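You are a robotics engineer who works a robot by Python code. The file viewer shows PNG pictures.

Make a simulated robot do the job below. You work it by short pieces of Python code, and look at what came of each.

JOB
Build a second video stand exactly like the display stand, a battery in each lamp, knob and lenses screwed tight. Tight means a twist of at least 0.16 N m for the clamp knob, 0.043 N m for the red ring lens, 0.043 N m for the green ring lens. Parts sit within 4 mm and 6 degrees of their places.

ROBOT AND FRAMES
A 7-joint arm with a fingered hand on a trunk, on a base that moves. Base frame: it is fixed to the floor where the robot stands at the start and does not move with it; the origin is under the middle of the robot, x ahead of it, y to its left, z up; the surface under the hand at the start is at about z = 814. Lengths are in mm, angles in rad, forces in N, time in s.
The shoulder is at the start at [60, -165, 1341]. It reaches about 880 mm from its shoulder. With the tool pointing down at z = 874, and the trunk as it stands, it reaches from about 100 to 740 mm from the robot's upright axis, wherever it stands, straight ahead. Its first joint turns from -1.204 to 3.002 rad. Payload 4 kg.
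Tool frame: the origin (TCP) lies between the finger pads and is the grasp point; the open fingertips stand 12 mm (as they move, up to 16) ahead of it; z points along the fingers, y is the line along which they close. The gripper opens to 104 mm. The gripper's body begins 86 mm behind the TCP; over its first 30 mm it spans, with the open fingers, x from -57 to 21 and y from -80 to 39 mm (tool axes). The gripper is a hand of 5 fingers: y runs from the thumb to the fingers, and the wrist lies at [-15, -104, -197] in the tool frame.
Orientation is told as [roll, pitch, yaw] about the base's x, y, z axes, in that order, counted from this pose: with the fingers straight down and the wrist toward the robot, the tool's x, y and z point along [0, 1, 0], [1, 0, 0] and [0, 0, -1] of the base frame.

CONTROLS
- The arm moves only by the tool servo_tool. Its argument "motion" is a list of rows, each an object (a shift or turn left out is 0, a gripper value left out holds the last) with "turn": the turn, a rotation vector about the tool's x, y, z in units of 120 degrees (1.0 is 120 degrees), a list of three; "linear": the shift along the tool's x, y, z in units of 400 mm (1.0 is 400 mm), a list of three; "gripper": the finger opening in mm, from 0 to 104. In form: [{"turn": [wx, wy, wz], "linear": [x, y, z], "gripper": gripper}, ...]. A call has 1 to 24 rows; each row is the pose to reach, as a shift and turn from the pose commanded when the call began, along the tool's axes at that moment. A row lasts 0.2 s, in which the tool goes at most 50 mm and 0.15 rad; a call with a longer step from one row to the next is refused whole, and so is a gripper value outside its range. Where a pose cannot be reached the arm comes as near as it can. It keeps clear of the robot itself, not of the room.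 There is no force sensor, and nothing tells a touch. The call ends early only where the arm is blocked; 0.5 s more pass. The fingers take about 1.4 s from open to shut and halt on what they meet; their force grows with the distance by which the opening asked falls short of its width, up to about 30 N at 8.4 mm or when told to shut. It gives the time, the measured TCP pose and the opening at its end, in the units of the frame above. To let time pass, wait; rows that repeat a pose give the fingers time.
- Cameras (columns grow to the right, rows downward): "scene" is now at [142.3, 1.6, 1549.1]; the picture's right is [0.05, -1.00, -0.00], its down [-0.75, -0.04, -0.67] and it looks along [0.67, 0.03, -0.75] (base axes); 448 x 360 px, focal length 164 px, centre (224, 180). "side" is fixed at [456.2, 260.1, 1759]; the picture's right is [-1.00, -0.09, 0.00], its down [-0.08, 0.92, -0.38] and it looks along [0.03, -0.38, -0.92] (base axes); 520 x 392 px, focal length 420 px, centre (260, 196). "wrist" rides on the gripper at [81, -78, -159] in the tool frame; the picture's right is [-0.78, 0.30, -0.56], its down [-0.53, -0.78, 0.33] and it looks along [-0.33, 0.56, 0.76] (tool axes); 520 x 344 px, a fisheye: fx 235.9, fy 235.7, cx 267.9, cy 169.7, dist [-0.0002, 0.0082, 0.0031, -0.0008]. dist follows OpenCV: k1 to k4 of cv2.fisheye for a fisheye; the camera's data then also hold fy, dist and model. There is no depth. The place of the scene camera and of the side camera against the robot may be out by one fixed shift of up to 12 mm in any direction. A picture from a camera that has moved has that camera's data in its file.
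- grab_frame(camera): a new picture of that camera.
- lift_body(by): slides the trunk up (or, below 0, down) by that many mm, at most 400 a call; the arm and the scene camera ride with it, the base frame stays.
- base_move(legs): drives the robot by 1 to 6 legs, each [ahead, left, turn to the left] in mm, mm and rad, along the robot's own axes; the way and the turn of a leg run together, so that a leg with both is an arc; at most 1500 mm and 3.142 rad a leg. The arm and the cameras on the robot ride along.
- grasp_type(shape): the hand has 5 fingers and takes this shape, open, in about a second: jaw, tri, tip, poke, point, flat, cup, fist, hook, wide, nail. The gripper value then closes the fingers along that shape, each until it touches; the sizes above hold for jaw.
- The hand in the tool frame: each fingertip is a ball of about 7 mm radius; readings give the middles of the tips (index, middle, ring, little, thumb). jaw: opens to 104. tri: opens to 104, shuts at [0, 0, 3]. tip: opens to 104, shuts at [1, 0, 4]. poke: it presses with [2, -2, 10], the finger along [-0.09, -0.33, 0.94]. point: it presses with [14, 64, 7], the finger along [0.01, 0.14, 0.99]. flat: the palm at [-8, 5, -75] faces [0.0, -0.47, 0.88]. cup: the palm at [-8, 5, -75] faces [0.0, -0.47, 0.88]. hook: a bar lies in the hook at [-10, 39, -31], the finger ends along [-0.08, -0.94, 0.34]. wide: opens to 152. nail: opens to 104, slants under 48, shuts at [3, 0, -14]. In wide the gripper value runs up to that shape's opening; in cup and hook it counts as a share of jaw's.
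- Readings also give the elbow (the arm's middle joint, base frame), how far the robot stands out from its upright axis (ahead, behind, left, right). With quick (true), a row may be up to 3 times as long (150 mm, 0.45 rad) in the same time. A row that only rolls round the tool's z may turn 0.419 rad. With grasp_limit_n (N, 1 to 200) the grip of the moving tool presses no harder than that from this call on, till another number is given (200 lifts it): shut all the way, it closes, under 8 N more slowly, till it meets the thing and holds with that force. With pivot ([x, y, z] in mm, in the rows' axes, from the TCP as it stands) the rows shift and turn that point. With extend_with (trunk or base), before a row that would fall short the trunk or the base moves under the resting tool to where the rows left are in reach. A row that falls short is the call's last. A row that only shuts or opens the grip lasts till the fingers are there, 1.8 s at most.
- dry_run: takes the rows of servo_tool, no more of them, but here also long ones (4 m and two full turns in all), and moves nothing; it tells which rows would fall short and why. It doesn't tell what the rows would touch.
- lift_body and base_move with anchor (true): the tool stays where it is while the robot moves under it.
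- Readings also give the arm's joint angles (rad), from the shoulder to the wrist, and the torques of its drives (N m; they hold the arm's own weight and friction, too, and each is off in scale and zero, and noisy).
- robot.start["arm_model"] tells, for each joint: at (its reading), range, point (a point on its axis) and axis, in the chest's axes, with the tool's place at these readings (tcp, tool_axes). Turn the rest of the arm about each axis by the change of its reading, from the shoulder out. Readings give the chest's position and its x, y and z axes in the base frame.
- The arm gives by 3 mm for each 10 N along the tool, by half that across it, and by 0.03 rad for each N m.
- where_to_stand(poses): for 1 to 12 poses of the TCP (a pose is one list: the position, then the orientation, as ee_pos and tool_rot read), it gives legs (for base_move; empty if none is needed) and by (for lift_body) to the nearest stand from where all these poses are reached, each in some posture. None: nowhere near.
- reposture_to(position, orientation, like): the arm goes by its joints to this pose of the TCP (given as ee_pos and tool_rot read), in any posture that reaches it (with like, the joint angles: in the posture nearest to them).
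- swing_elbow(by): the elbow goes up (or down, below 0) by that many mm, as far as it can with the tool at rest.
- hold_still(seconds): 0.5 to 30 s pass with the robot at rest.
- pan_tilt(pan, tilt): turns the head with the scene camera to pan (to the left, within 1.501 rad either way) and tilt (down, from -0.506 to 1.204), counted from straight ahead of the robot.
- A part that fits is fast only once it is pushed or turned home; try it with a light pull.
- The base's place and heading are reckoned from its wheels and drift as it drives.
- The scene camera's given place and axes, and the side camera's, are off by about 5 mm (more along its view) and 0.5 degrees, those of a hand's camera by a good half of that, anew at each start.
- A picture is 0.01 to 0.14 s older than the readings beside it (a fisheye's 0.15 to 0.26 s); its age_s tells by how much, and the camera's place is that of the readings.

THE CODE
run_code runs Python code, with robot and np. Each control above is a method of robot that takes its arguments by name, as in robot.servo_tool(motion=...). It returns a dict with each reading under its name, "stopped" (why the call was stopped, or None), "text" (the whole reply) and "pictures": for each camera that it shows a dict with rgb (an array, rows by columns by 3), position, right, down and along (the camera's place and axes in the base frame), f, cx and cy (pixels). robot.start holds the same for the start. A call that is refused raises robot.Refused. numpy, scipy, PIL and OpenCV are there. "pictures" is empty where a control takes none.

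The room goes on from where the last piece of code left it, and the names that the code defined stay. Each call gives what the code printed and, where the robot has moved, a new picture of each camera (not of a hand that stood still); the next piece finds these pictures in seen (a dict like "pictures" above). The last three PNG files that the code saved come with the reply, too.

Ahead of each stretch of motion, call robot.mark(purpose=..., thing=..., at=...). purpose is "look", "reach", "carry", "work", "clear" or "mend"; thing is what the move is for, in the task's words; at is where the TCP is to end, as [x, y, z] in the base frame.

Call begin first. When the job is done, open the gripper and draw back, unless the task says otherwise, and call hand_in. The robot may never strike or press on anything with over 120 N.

Request:
begin()

```text
The code runs in /workdir/runs/start0.
time_s: 0.0
ee_pos: [493.4, -117.5, 1119.2]
tool_rot: [0.003, 0.0, 0.0]
opening: 103.5
shape: jaw
fingertips: [[6.0, 58.2, 2.9], [-10.9, 58.4, 4.0], [-28.2, 59.3, 0.3], [-43.2, 56.2, -18.9], [0.1, -58.8, 2.0]]
joint angles: [0.482, 0.204, -0.243, 2.224, 0.171, -2.007, 0.349]
joint torques: [13.34, 1.01, 1.31, 3.78, -0.1, 0.76, 0.07]
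elbow: [233.4, -229.9, 1053.8]
trunk travel left (down, up): [-836.0, 74.0]
robot x, y, heading: [-0.9, -2.5, -0.001]
stands out: [569.0, 240.0, 240.0, 293.0]
chest position: [1.0, -2.2, 1341.3]
chest axes: [[1.0, 0.0, -0.0021], [0.0, 1.0, 0.0018], [0.0021, -0.0018, 1.0]]
head pan, tilt: [0.051, 0.84]
at 0 s; pictures: scene, wrist, side
```

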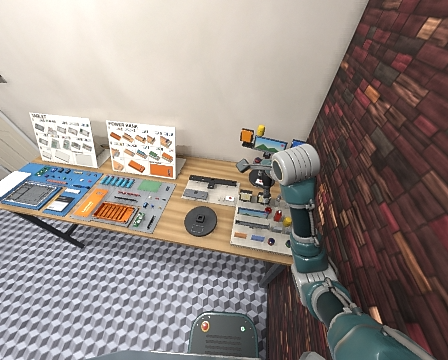

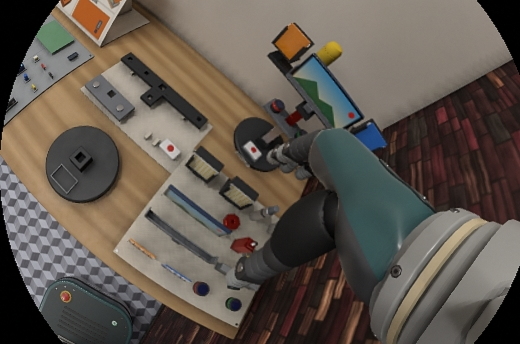

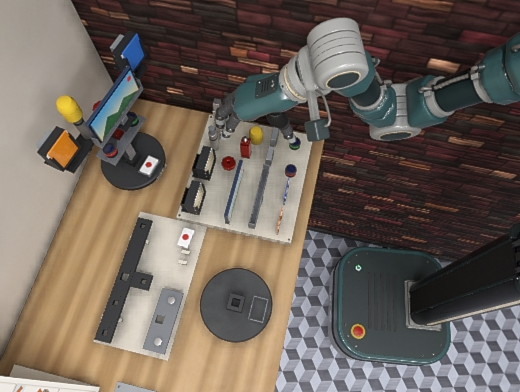

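```python
from PIL import Image
import cv2, json
print(robot.start.keys())
for k,v in robot.start.items():
    if k not in ('pictures','text'): print(k, v)
for c,p in robot.start['pictures'].items():
    print(c,{k:v for k,v in p.items() if k!='rgb'})
def up(rgb, box=None, s=3, name='a.png'):
    im=Image.fromarray(rgb)
    if box: im=im.crop(box)
    im=im.resize((im.width*s,im.height*s),Image.LANCZOS); im.save(name); return im
P=robot.start['pictures']
up(P['side']['rgb'],(20,20,340,380),4,'side.png')
up(P['wrist']['rgb'],(20,0,400,344),4,'wrist.png')
up(P['scene']['rgb'],(170,110,330,270),7,'scene.png')
```

```text
dict_keys(['stopped', 'text', 'time_s', 'ee_pos', 'tool_rot', 'opening', 'shape', 'fingertips', 'joint angles', 'joint torques', 'elbow', 'trunk travel left (down, up)', 'robot x, y, heading', 'stands out', 'chest position', 'chest axes', 'head pan, tilt', 'pictures', 'arm_model'])
stopped None
time_s 0.0
ee_pos [493.4, -117.5, 1119.2]
tool_rot [0.003, 0.0, 0.0]
opening 103.5
shape jaw
fingertips [[6.0, 58.2, 2.9], [-10.9, 58.4, 4.0], [-28.2, 59.3, 0.3], [-43.2, 56.2, -18.9], [0.1, -58.8, 2.0]]
joint angles [0.482, 0.204, -0.243, 2.224, 0.171, -2.007, 0.349]
joint torques [13.34, 1.01, 1.31, 3.78, -0.1, 0.76, 0.07]
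elbow [233.4, -229.9, 1053.8]
trunk travel left (down, up) [-836.0, 74.0]
robot x, y, heading [-0.9, -2.5, -0.001]
stands out [569.0, 240.0, 240.0, 293.0]
chest position [1.0, -2.2, 1341.3]
chest axes [[1.0, 0.0, -0.0021], [0.0, 1.0, 0.0018], [0.0021, -0.0018, 1.0]]
head pan, tilt [0.051, 0.84]
arm_model {'at': [0.48223, 0.20351, -0.24295, 2.22303, 0.17017, -2.00661, 0.34819], 'range': [[-1.15192, 2.96706], [-0.40143, 2.56563], [-2.56563, 2.56563], [0.03491, 2.51327], [-2.86234, 2.86234], [-2.00713, 2.00713], [-3.00197, 3.00197]], 'point': [[57.2, -92.6, 0.2], [57.2, -162.6, 0.3], [103.7, -183.3, -88.0], [229.8, -227.1, -286.1], [291.2, -195.6, -207.8], [383.4, -127.8, -22.7], [416.7, -127.9, -66.5]], 'axis': [[0.0, -1.0, 0.0018], [-0.885, -0.0008, -0.4656], [0.456, -0.2037, -0.8664], [0.1216, -0.9501, 0.2874], [0.4238, 0.3115, 0.8505], [0.2719, -0.9395, 0.2086], [0.6043, -0.002, -0.7967]], 'slides': [False, False, False, False, False, False, False], 'tcp': [488.5, -113.3, -219.7], 'tool_axes': [[0.0, 1.0, -0.0025], [1.0, 0.0, 0.0031], [0.0031, -0.0025, -1.0]]}
scene {'position': array([ 142.3,    1.6, 1549.1]), 'right': array([ 0.0503, -0.9987, -0.0019]), 'down': array([-0.7451, -0.0363, -0.6659]), 'along': array([ 0.665 ,  0.0349, -0.746 ]), 'f': 164.3, 'cx': 224.0, 'cy': 180.0, 'age_s': 0.016}
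wrist {'position': array([ 415.9,  -37.2, 1278.5]), 'right': array([ 0.2959, -0.777 ,  0.5556]), 'down': array([-0.7772, -0.5339, -0.3329]), 'along': array([ 0.5553, -0.3334, -0.7619]), 'f': 235.9, 'cx': 267.9, 'cy': 169.7, 'fy': 235.7, 'dist': array([-0.0002,  0.0082,  0.0031, -0.0008]), 'model': 'fisheye', 'age_s': 0.19}
side {'position': array([ 456.2,  260.1, 1759. ]), 'right': array([-0.9958, -0.0911,  0.    ]), 'down': array([-0.0842,  0.9201, -0.3824]), 'along': array([ 0.0348, -0.3808, -0.924 ]), 'f': 420.5, 'cx': 260.0, 'cy': 196.0, 'age_s': 0.029}
at 0 s; pictures: side.png, wrist.png, scene.png
```

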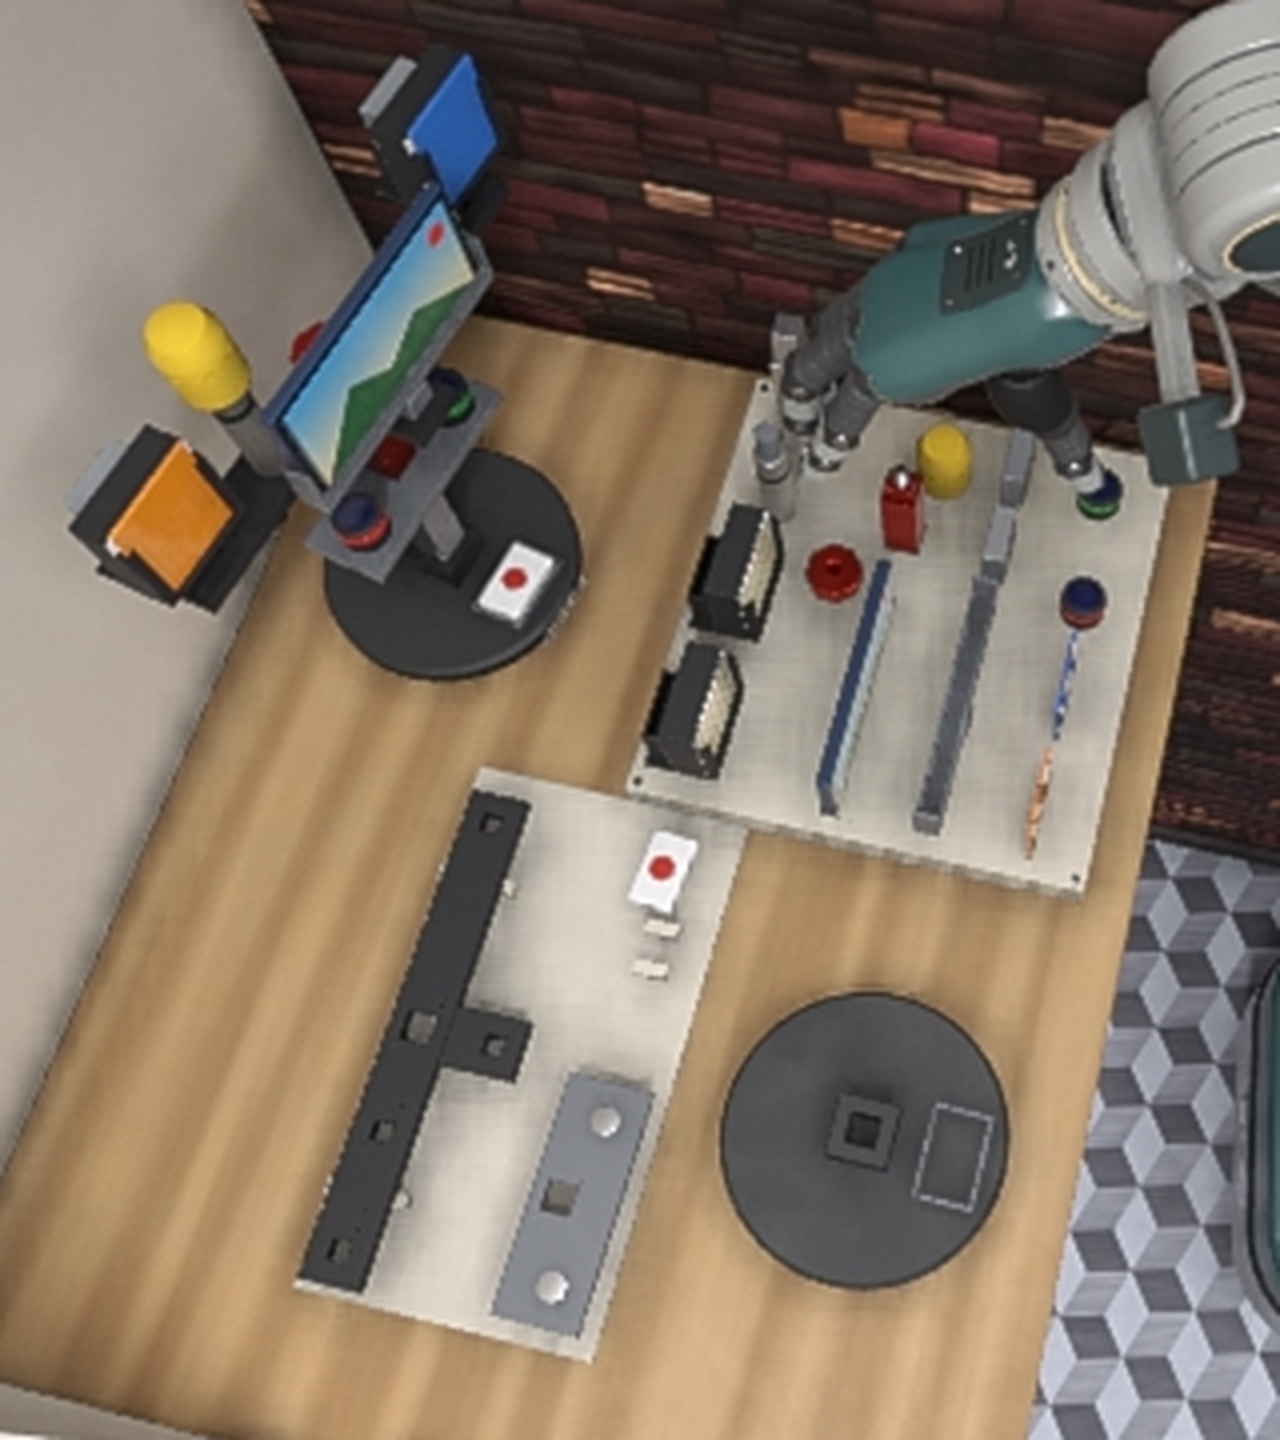

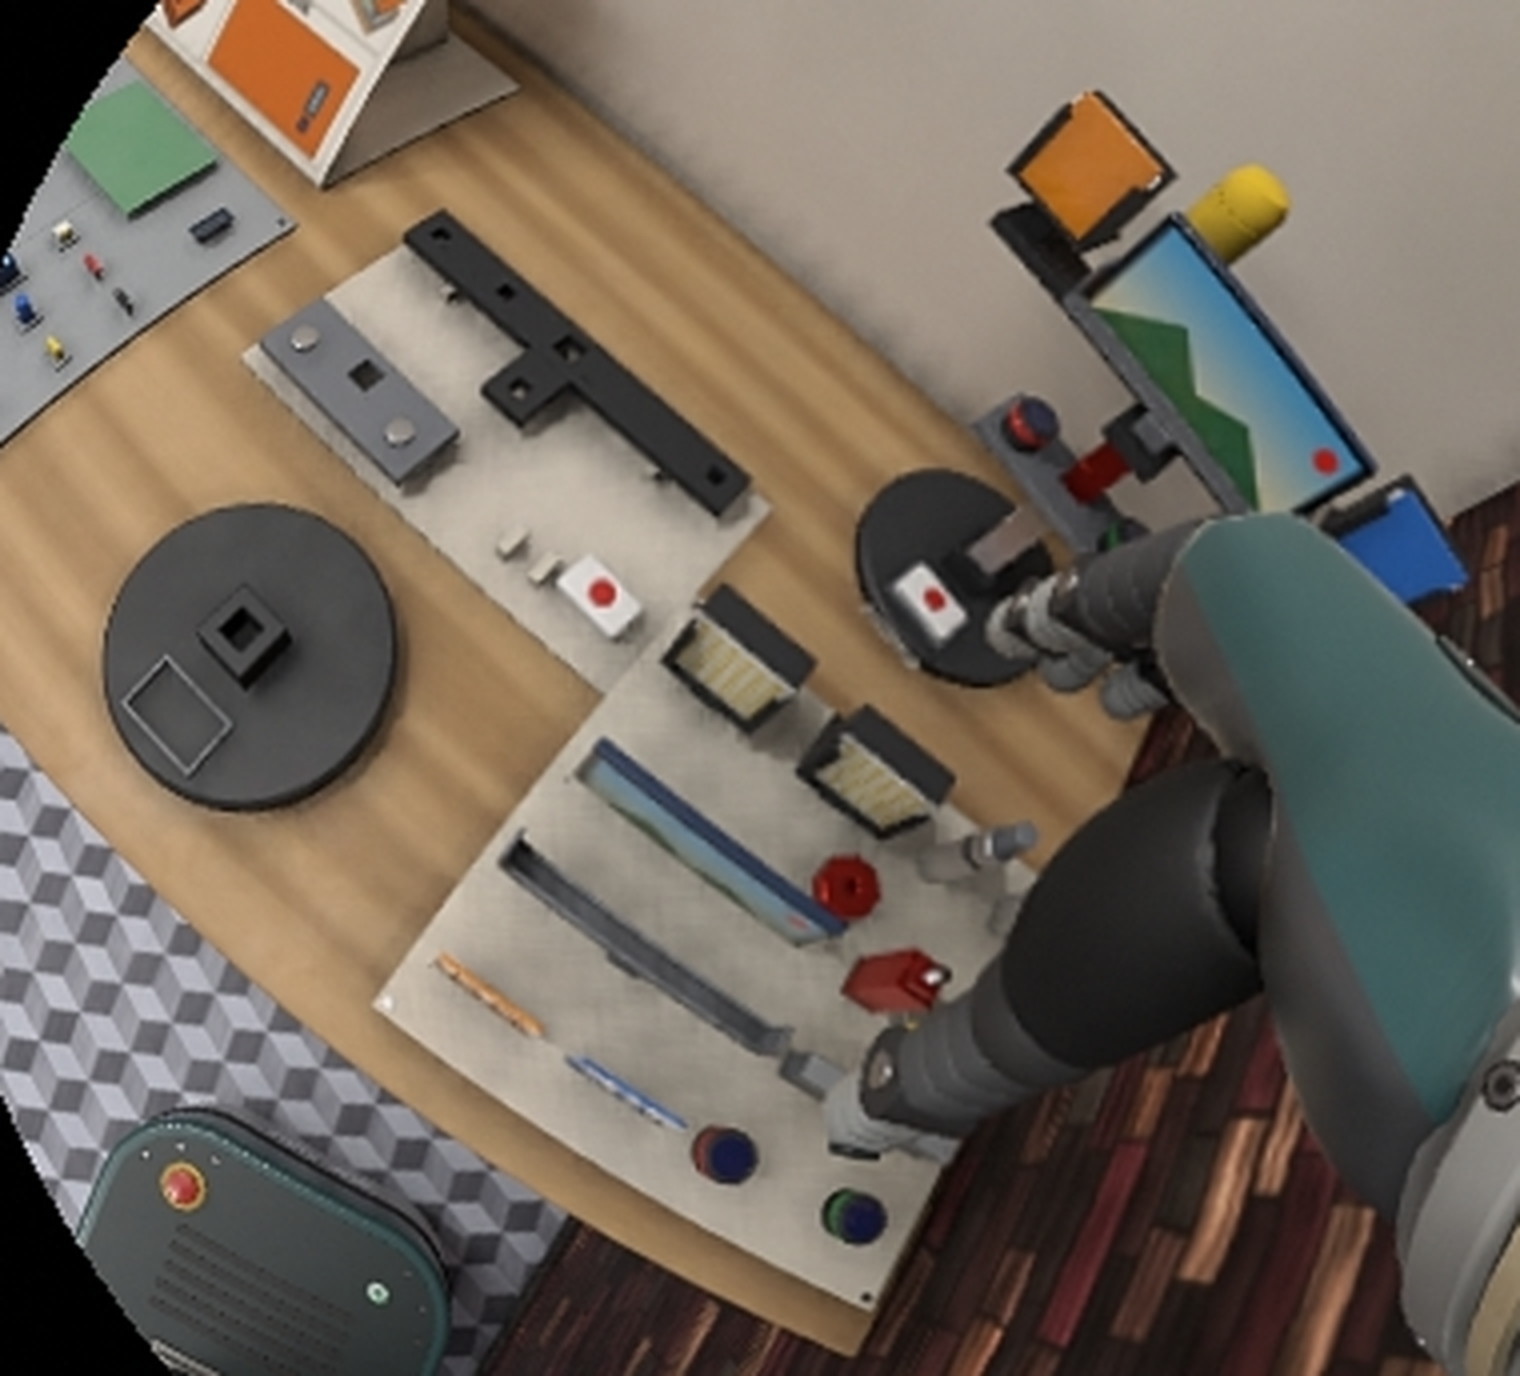

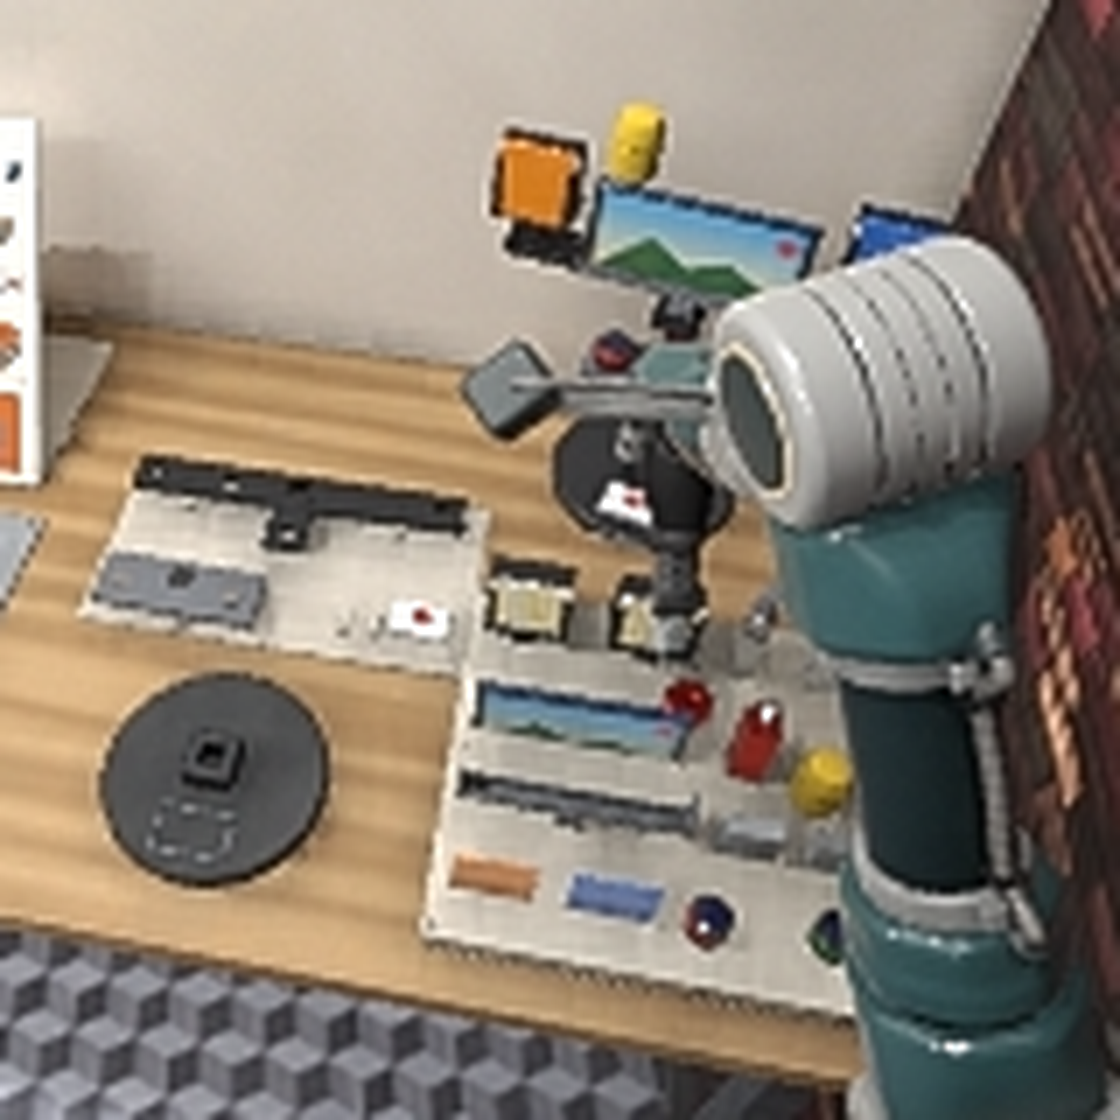

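```python
import numpy as np, pickle, os
from scipy.spatial.transform import Rotation as Rot
from scipy.optimize import least_squares
np.set_printoptions(precision=2,suppress=True,linewidth=160)
def grab(cam,n=4):
    acc=None
    for i in range(n):
        r=robot.grab_frame(camera=cam); p=r['pictures'][cam]
        acc=p['rgb'].astype(float) if acc is None else acc+p['rgb']
    q=dict(p); q['rgb']=np.clip(acc/n+.5,0,255).astype(np.uint8); q['f32']=(acc/n).astype(np.float32); q['name']=cam
    return q
r=robot.grab_frame(camera='side'); print(r.keys()); print(r['text'])
a=r['pictures']['side']['rgb'].astype(float); b=robot.grab_frame(camera='side')['pictures']['side']['rgb'].astype(float)
print(np.std(a-b))
S0={c:grab(c,8) for c in ('side','wrist','scene')}
up(S0['side']['rgb'],(30,20,180,200),8,'a.png')
up(S0['side']['rgb'],(170,90,330,250),8,'b.png')
up(S0['wrist']['rgb'],(230,10,400,190),8,'c.png')
```

```text
dict_keys(['stopped', 'text', 'taken', 'pictures'])
taken
1.0820046549833937
at 0 s; pictures: a.png, b.png, c.png
```

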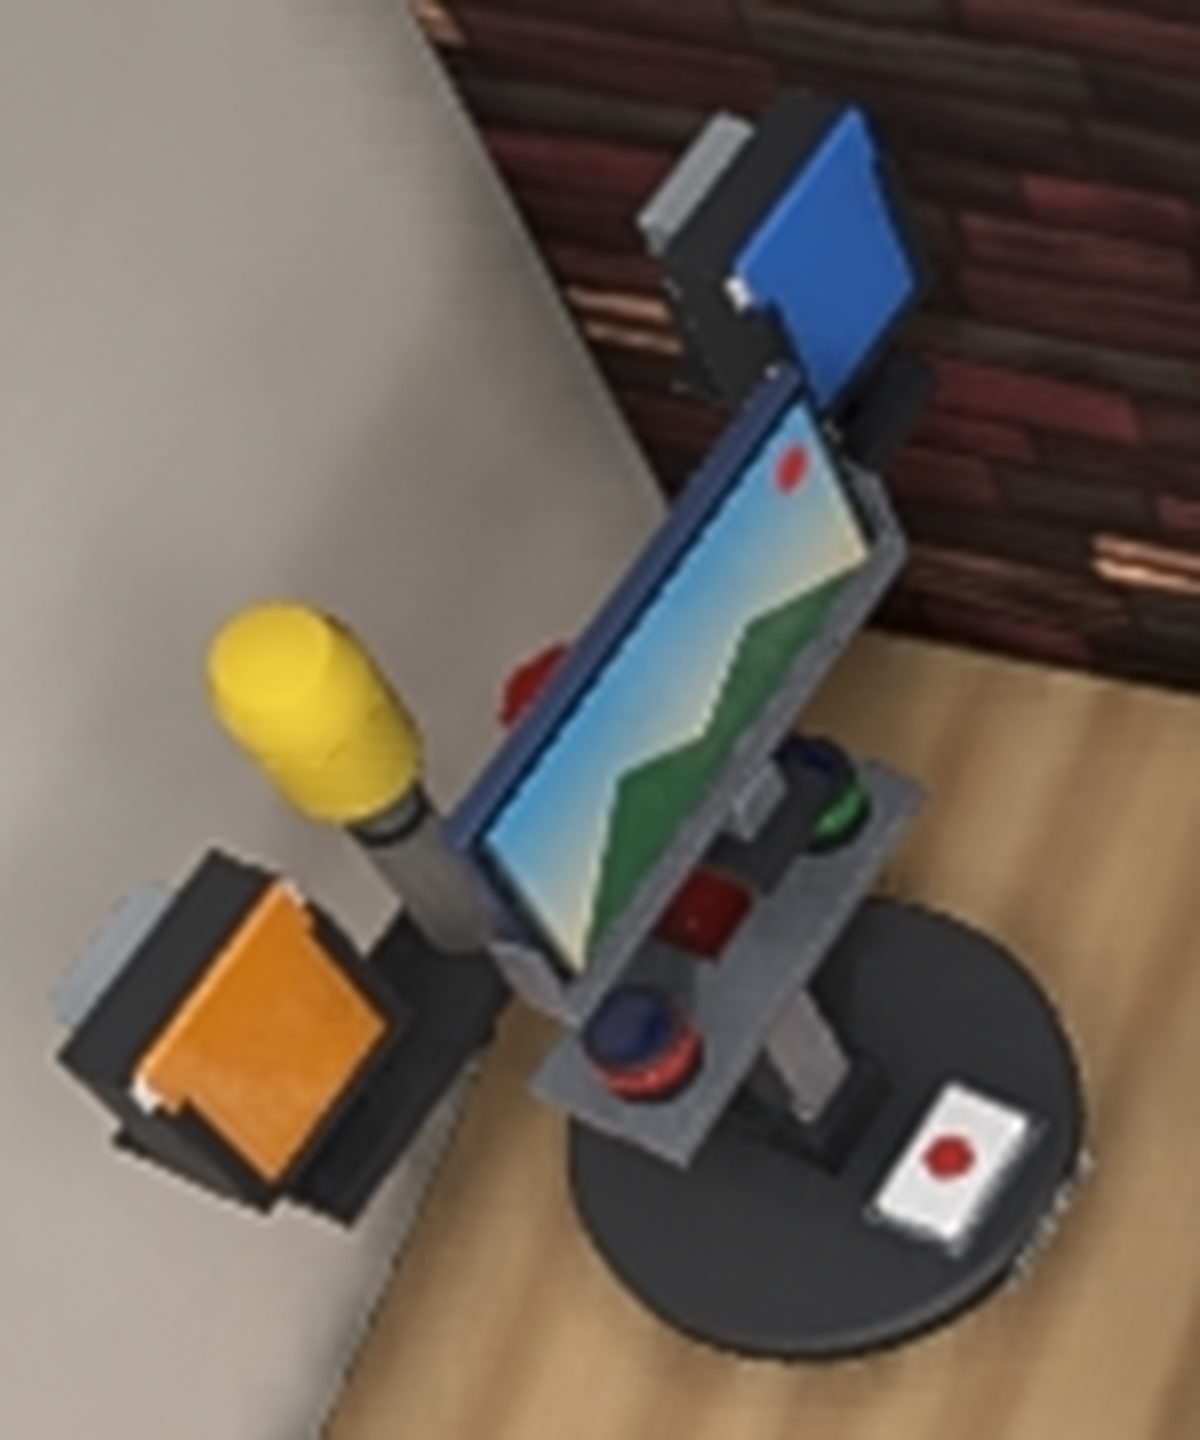

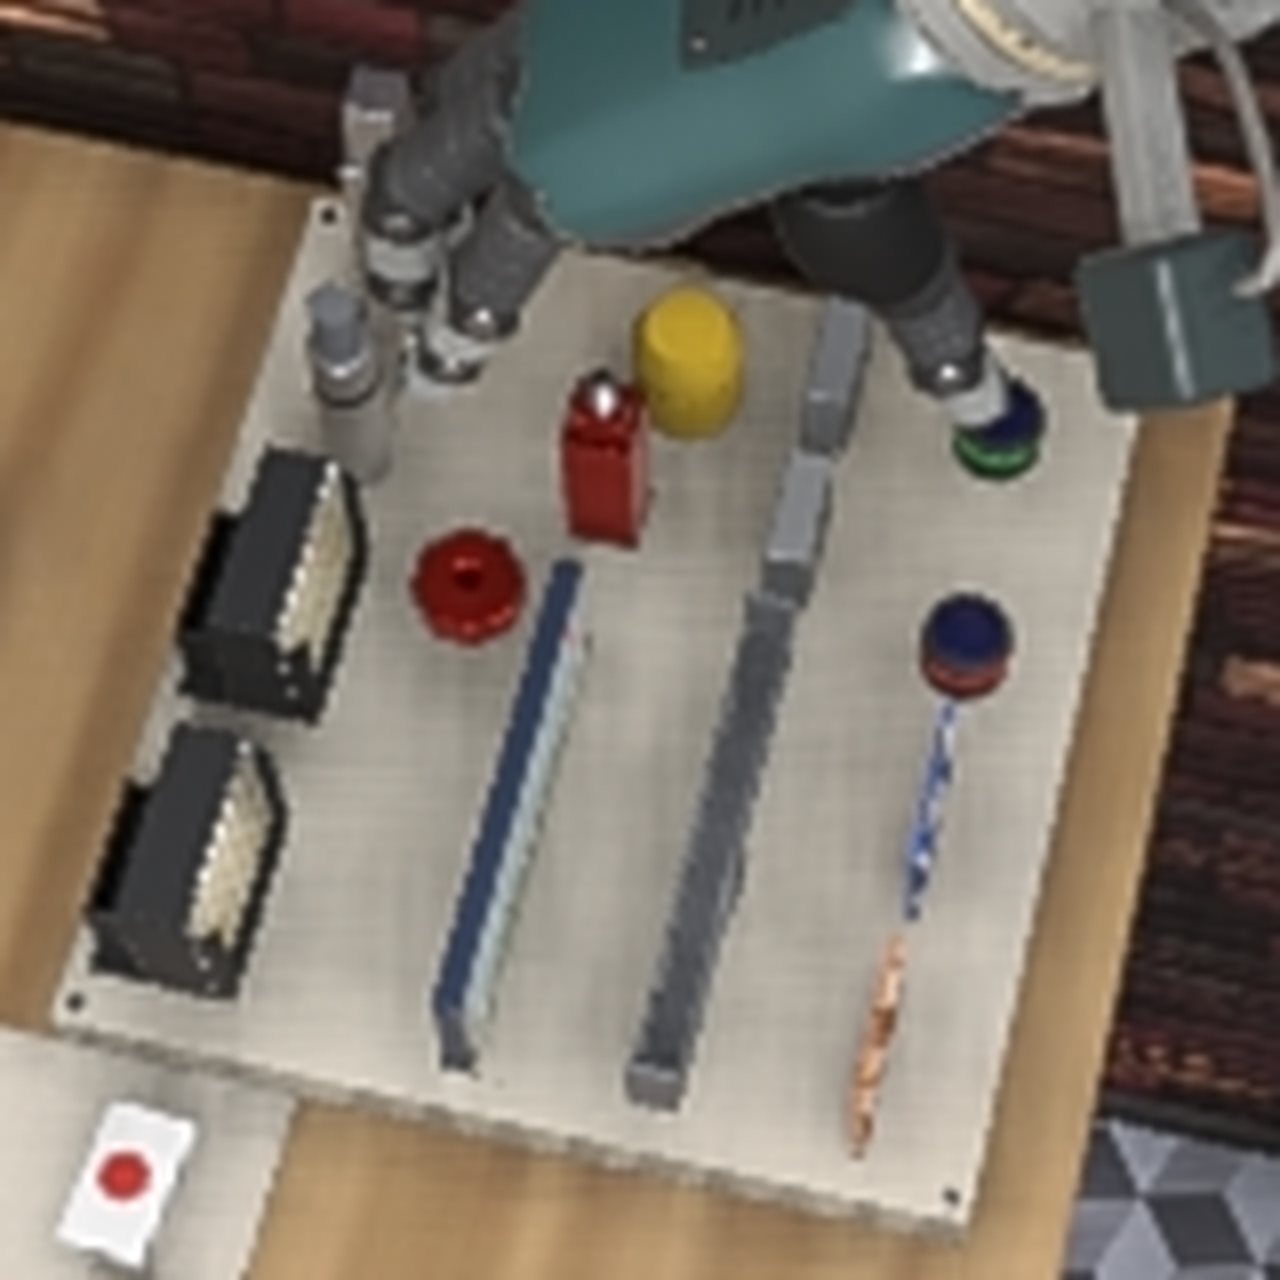

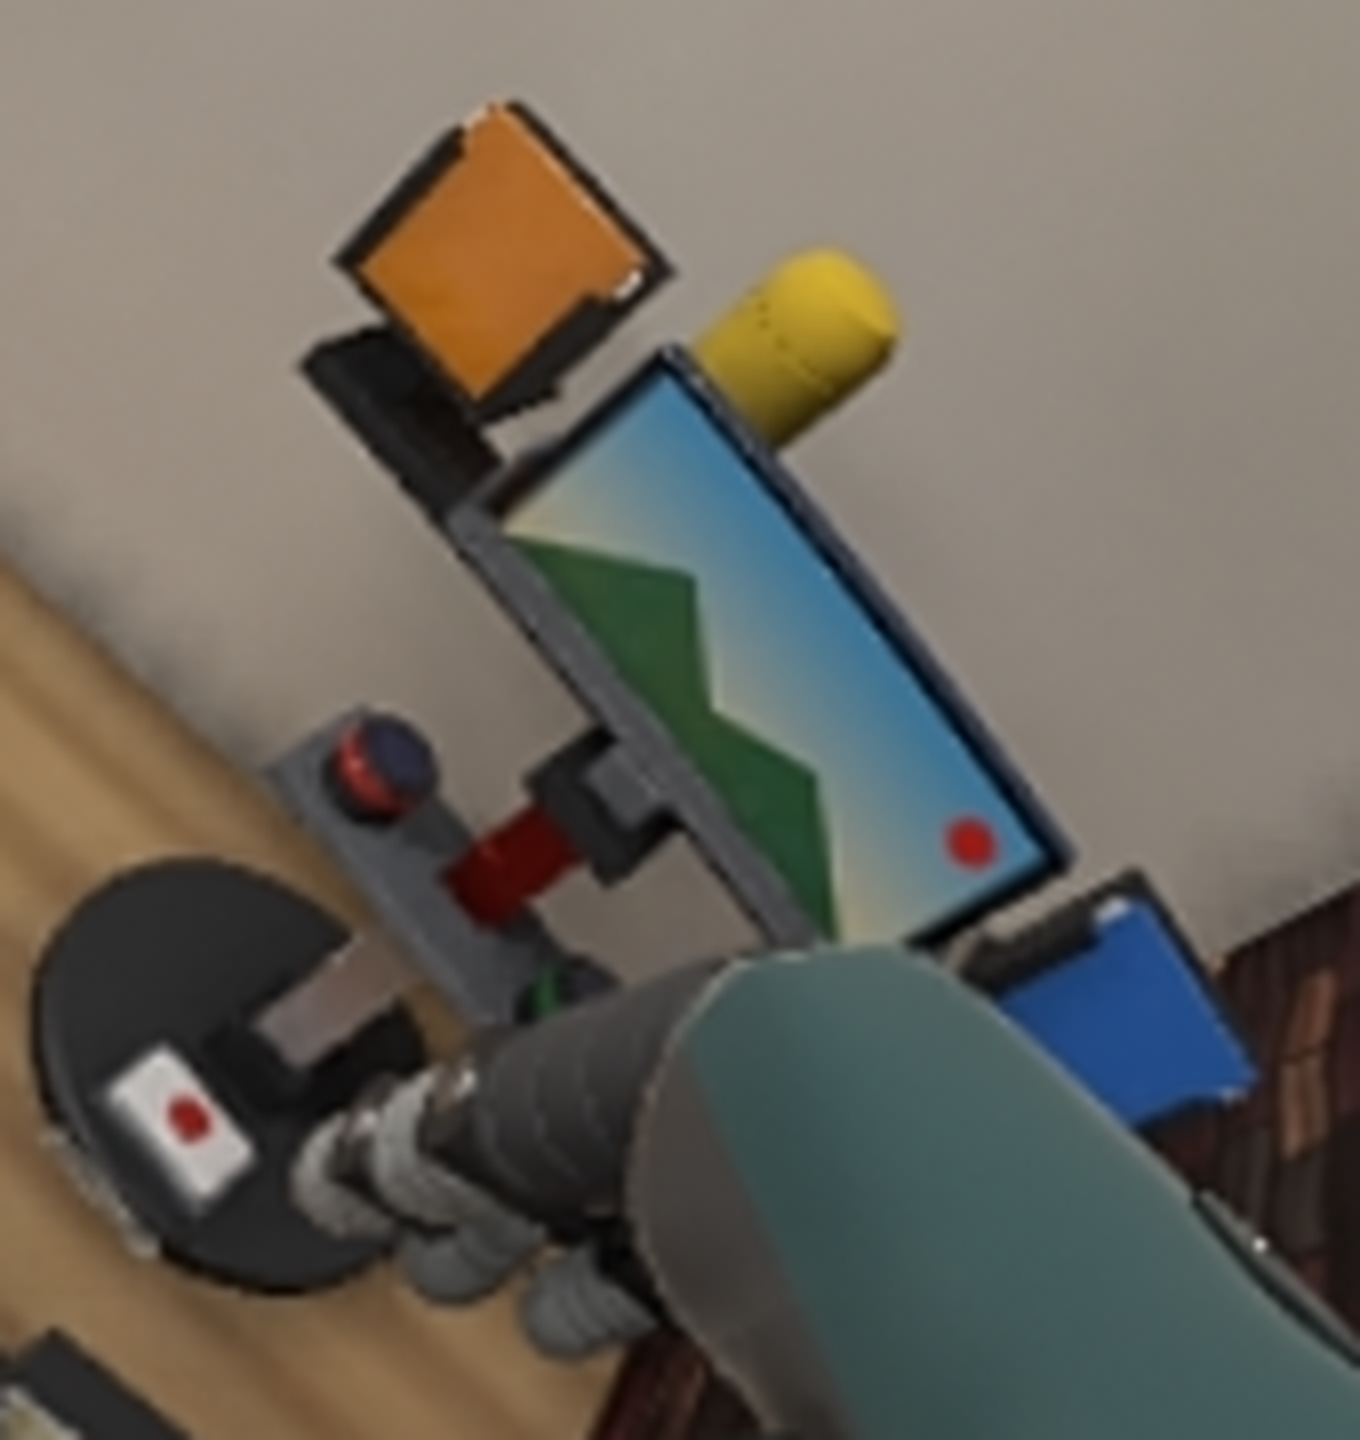

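```python
def camR(p): 
    M=np.array([p['right'],p['down'],p['along']]).T
    U,_,Vt=np.linalg.svd(M); return U@Vt
def proj(p,X):
    X=np.atleast_2d(np.asarray(X,float)); c=(X-p['position'])@camR(p)
    if p.get('model')=='fisheye':
        r=np.hypot(c[:,0],c[:,1]); th=np.arctan2(r,c[:,2]); k=p['dist']
        td=th*(1+k[0]*th**2+k[1]*th**4+k[2]*th**6+k[3]*th**8); s=td/np.maximum(r,1e-9)
        return np.c_[p['f']*c[:,0]*s+p['cx'],p['fy']*c[:,1]*s+p['cy']]
    return np.c_[p['f']*c[:,0]/c[:,2]+p['cx'],p['f']*c[:,1]/c[:,2]+p['cy']]
def ray(p,uv):
    u,v=uv
    if p.get('model')=='fisheye':
        x=(u-p['cx'])/p['f']; y=(v-p['cy'])/p['fy']; td=np.hypot(x,y); th=td; k=p['dist']
        for i in range(20): th=td/(1+k[0]*th**2+k[1]*th**4+k[2]*th**6+k[3]*th**8)
        d=np.array([x/td*np.sin(th),y/td*np.sin(th),np.cos(th)])
    else:
        d=np.array([(u-p['cx'])/p['f'],(v-p['cy'])/p['f'],1.]); d/=np.linalg.norm(d)
    return camR(p)@d
def onz(p,uv,z):
    d=ray(p,uv); return p['position']+d*(z-p['position'][2])/d[2]
def tri(*obs):
    A=np.zeros((3,3)); b=np.zeros(3)
    for p,uv in obs:
        d=ray(p,uv); M=np.eye(3)-np.outer(d,d); A+=M; b+=M@p['position']
    X=np.linalg.solve(A,b); return X,[np.round(proj(p,X)[0]-uv,1).tolist() for p,uv in obs]
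sd,wr,sc=S0['side'],S0['wrist'],S0['scene']
def U(X,Y,box,s): return (box[0]+X/s,box[1]+Y/s)
pts={'screwFL':[(sd,(288.75,239.4)),(wr,(116.25,250.75))],
'remote':[(sd,(185.4,236.9)),(wr,(170.5,148.5)),(sc,(230.1,197.9))],
'remoteD':[(sd,U(948,1157,(30,20),8)),(wr,U(188,1120,(230,10),8))],
'sunD':[(sd,U(792,468,(30,20),8)),(wr,U(970,843,(230,10),8)),(sc,U(788,248,(170,110),7))],
'peakD':[(sd,U(620,776,(30,20),8)),(wr,U(695,575,(230,10),8))],
'redlensD':[(sd,U(632,1025,(30,20),8)),(wr,U(400,755,(230,10),8))],
'redlens':[(sd,U(968,632,(170,90),8)),(wr,U(731,1155,(20,0),4))],
'knob':[(sd,U(468,580,(170,90),8)),(wr,U(849,886,(20,0),4))],
'stud':[(sd,U(602,385,(170,90),8)),(wr,U(940,975,(20,0),4))],
'mic':[(sd,U(333,302,(170,90),8)),(wr,U(1022,836,(20,0),4))],
'socket':[(sd,U(863,1131,(20,20),4)),(wr,U(242,630,(20,0),4))],
'shelfstud1':[(sd,U(604,1121,(20,20),4)),(wr,U(400,431,(20,0),4))],
'shelfstud2':[(sd,U(551,1288,(20,20),4)),(wr,U(304,338,(20,0),4))],
'barhole1':[(sd,U(490,823,(20,20),4)),(wr,U(716,476,(20,0),4))],
'barhole5':[(sd,U(339,1250,(20,20),4)),(wr,U(440,235,(20,0),4))],
'foamD':[(sd,U(270,662,(30,20),8)),(wr,U(838,298,(230,10),8))],
}
for k,o in pts.items(): print(k,*tri(*o))
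```

```text
screwFL [415.43 -19.95 834.99] [[0.2, 0.0], [0.2, -0.2]]
remote [651.75  -6.5  829.81] [[0.5, -0.2], [-0.0, -2.9], [0.5, 0.8]]
remoteD [ 773.92 -181.87  823.85] [[0.2, 0.8], [0.8, 0.0]]
sunD [ 754.38 -230.2  1099.33] [[-0.5, 0.7], [2.2, -2.6], [0.3, 1.4]]
peakD [ 785.08 -154.73 1077.74] [[0.0, 0.6], [0.6, 0.2]]
redlensD [ 824.35 -153.36  950.92] [[0.1, 0.9], [0.9, 0.1]]
redlens [ 423.54 -179.8   873.11] [[-0.0, -0.0], [-0.0, 0.0]]
knob [ 573.92 -195.2   845.79] [[0.3, 0.7], [0.9, -0.1]]
stud [ 535.27 -231.63  904.82] [[0.2, 1.0], [1.3, 0.1]]
mic [ 615.55 -246.    913.04] [[0.1, 1.5], [1.7, 0.3]]
socket [520.95 130.96 830.96] [[-0.1, -0.1], [-0.1, 0.1]]
shelfstud1 [662.46 137.66 822.03] [[0.2, 0.1], [0.2, -0.1]]
shelfstud2 [676.   225.46 819.95] [[0.1, 0.1], [0.1, -0.1]]
barhole1 [758.18 -25.08 821.47] [[0.2, 0.4], [0.5, -0.1]]
barhole5 [791.39 217.14 820.73] [[0.2, 0.2], [0.3, -0.1]]
foamD [ 843.52 -142.98 1130.51] [[-0.0, 1.5], [1.3, 0.4]]
at 0 s; pictures: none, as the robot has not moved
```

```python
from PIL import ImageDraw
def sample(p,X,shape):
    uv=proj(p,X.reshape(-1,3))-0.5
    img=p.get('f32',p['rgb'].astype(np.float32))
    return cv2.remap(img,uv[:,0].reshape(shape).astype(np.float32),uv[:,1].reshape(shape).astype(np.float32),cv2.INTER_CUBIC)
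def ortho(p,xr,yr,z,s=2,grid=50,name='o.png',gain=1,gamma=1):
    xs=np.arange(xr[1],xr[0],-1/s)-.5/s; ys=np.arange(yr[1],yr[0],-1/s)-.5/s
    X=np.stack(np.broadcast_arrays(xs[:,None],ys[None,:],z+0*xs[:,None]),-1)
    o=sample(p,X,X.shape[:2]); o=255*np.clip(o*gain/255,0,1)**gamma
    im=Image.fromarray(o.astype(np.uint8)); d=ImageDraw.Draw(im,'RGBA')
    if grid:
        for x in np.arange(np.ceil(xr[0]/grid)*grid,xr[1],grid):
            d.line([(0,(xr[1]-x)*s),(im.width,(xr[1]-x)*s)],fill=(0,255,255,90)); d.text((2,(xr[1]-x)*s),'%g'%x,fill=(255,255,0))
        for y in np.arange(np.ceil(yr[0]/grid)*grid,yr[1],grid):
            d.line([((yr[1]-y)*s,0),((yr[1]-y)*s,im.height)],fill=(0,255,255,90)); d.text(((yr[1]-y)*s+2,2),'%g'%y,fill=(255,255,0))
    if name: im.save(name)
    return im
ortho(sd,(300,950),(-420,320),814,2,name='a.png'); ortho(wr,(300,950),(-420,320),814,2,name='b.png')
up(S0['scene']['rgb'],None,3,'c.png')
```

```text
at 0 s; pictures: a.png, b.png, c.png
```

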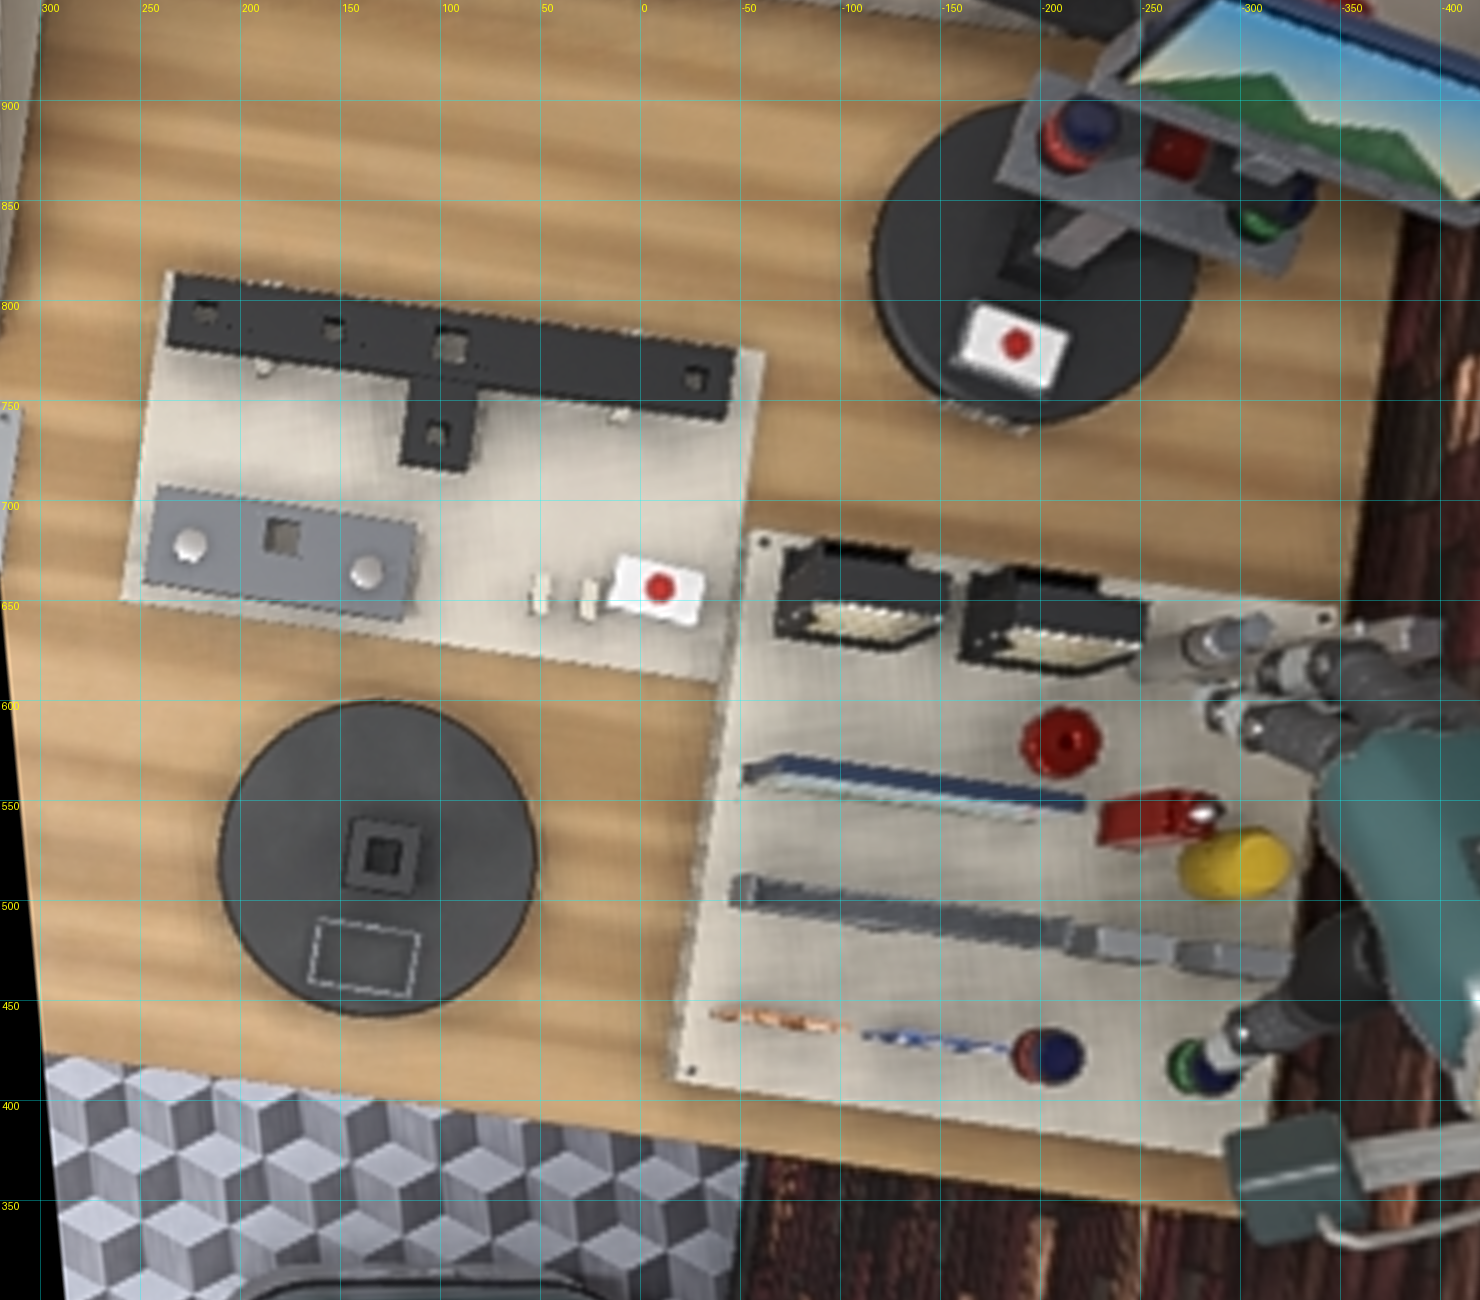

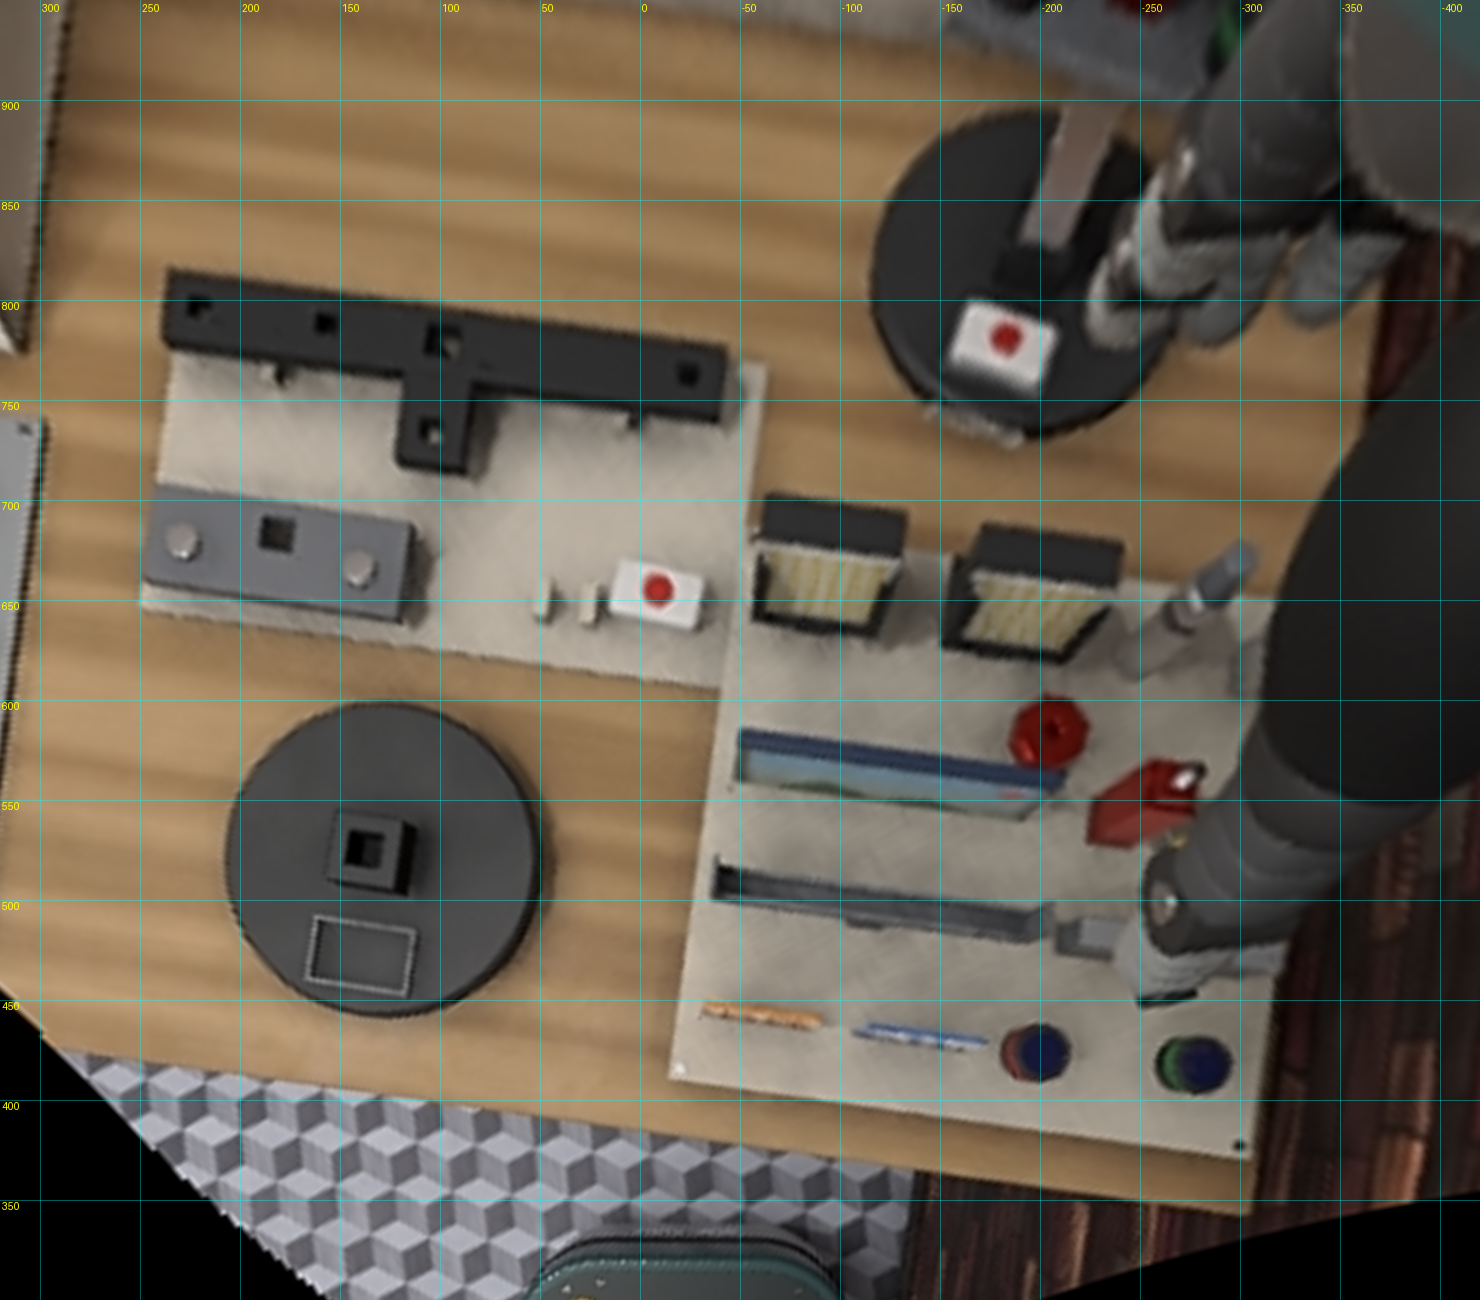

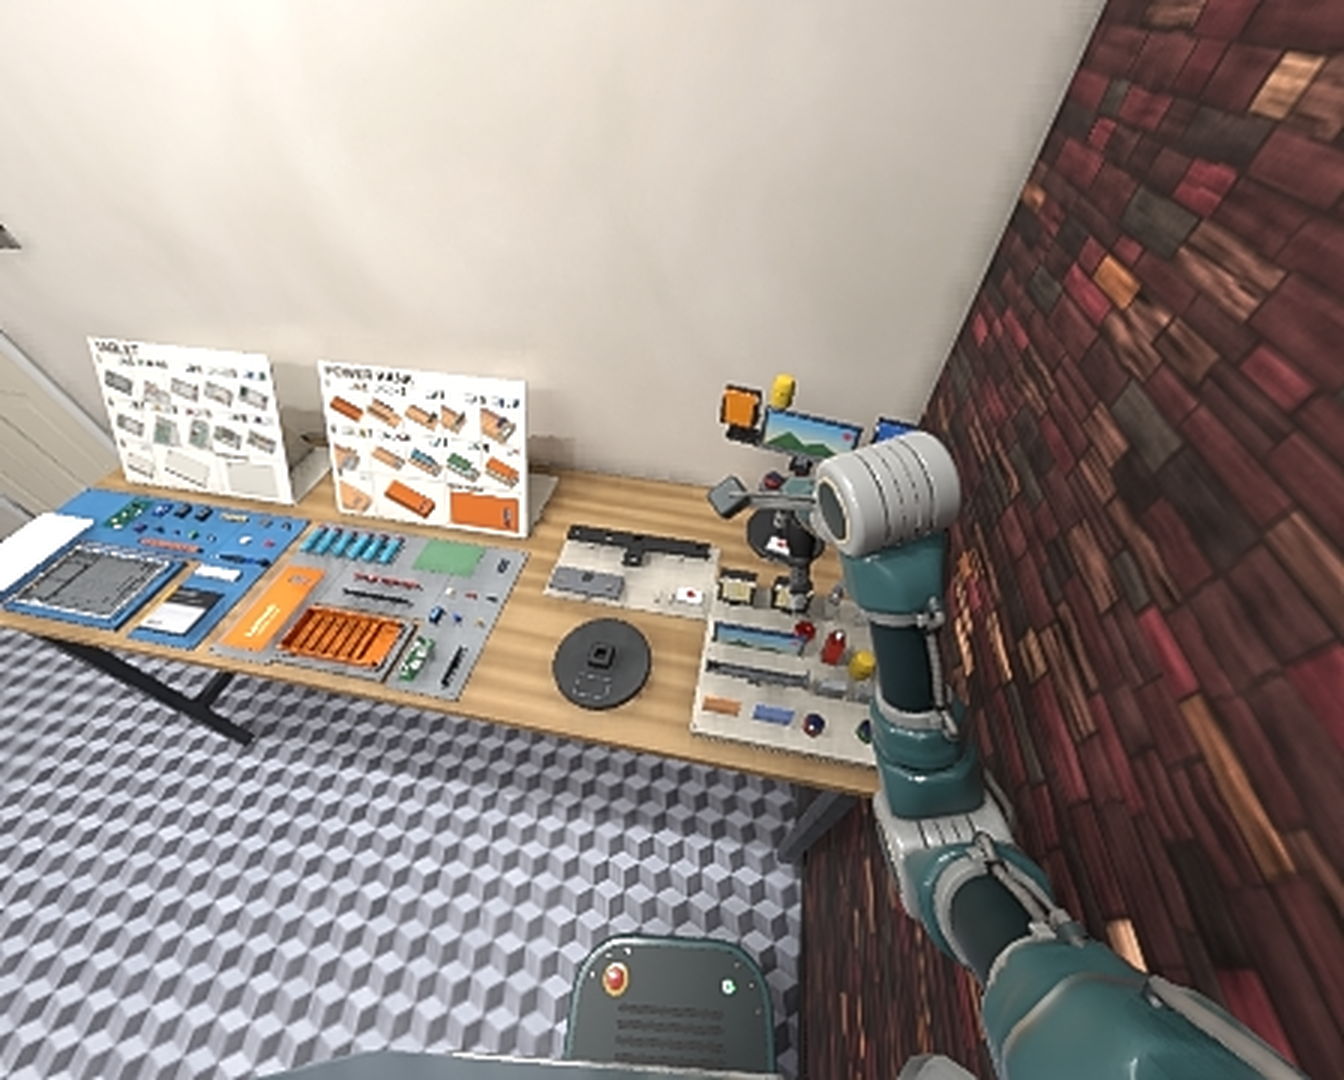

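```python
def reproj(p,X,z):
    c=p['position']; X=np.array(X,float); return c+(X-c)*(z-c[2])/(X[2]-c[2])
print(reproj(sd,(375,-52,814),0),reproj(sd,(310,-45,814),0),reproj(wr,(365,-138,814),0),reproj(wr,(300,-130,814),0))
print(onz(sc,(800/3,800/3),0),onz(sc,(803/3,1050/3),0))
# wall corner line
for p,uvs in ((sc,[(1105/3,5/3),(925/3,415/3)]),(sd,[U(410,0,(30,20),8),U(670,510,(30,20),8)])):
    for uv in uvs: d=ray(p,uv); print(p['name'],p['position'][:2],d[1]/d[0])
up(S0['side']['rgb'],(280,200,460,392),6,'a.png')
```

```text
[ 305.06 -320.84    0.  ] [ 184.07 -307.81    0.  ] [ 275.8  -314.64    0.  ] [  96.89 -292.62    0.  ]
[ 544.51 -342.14    0.  ] [  42.38 -287.68    0.  ]
scene [142.3   1.6] -0.5290366328068916
scene [142.3   1.6] -0.5325375445174891
side [456.2 260.1] -1.4739445518127254
side [456.2 260.1] -1.4734515692883987
at 0 s; pictures: a.png
```

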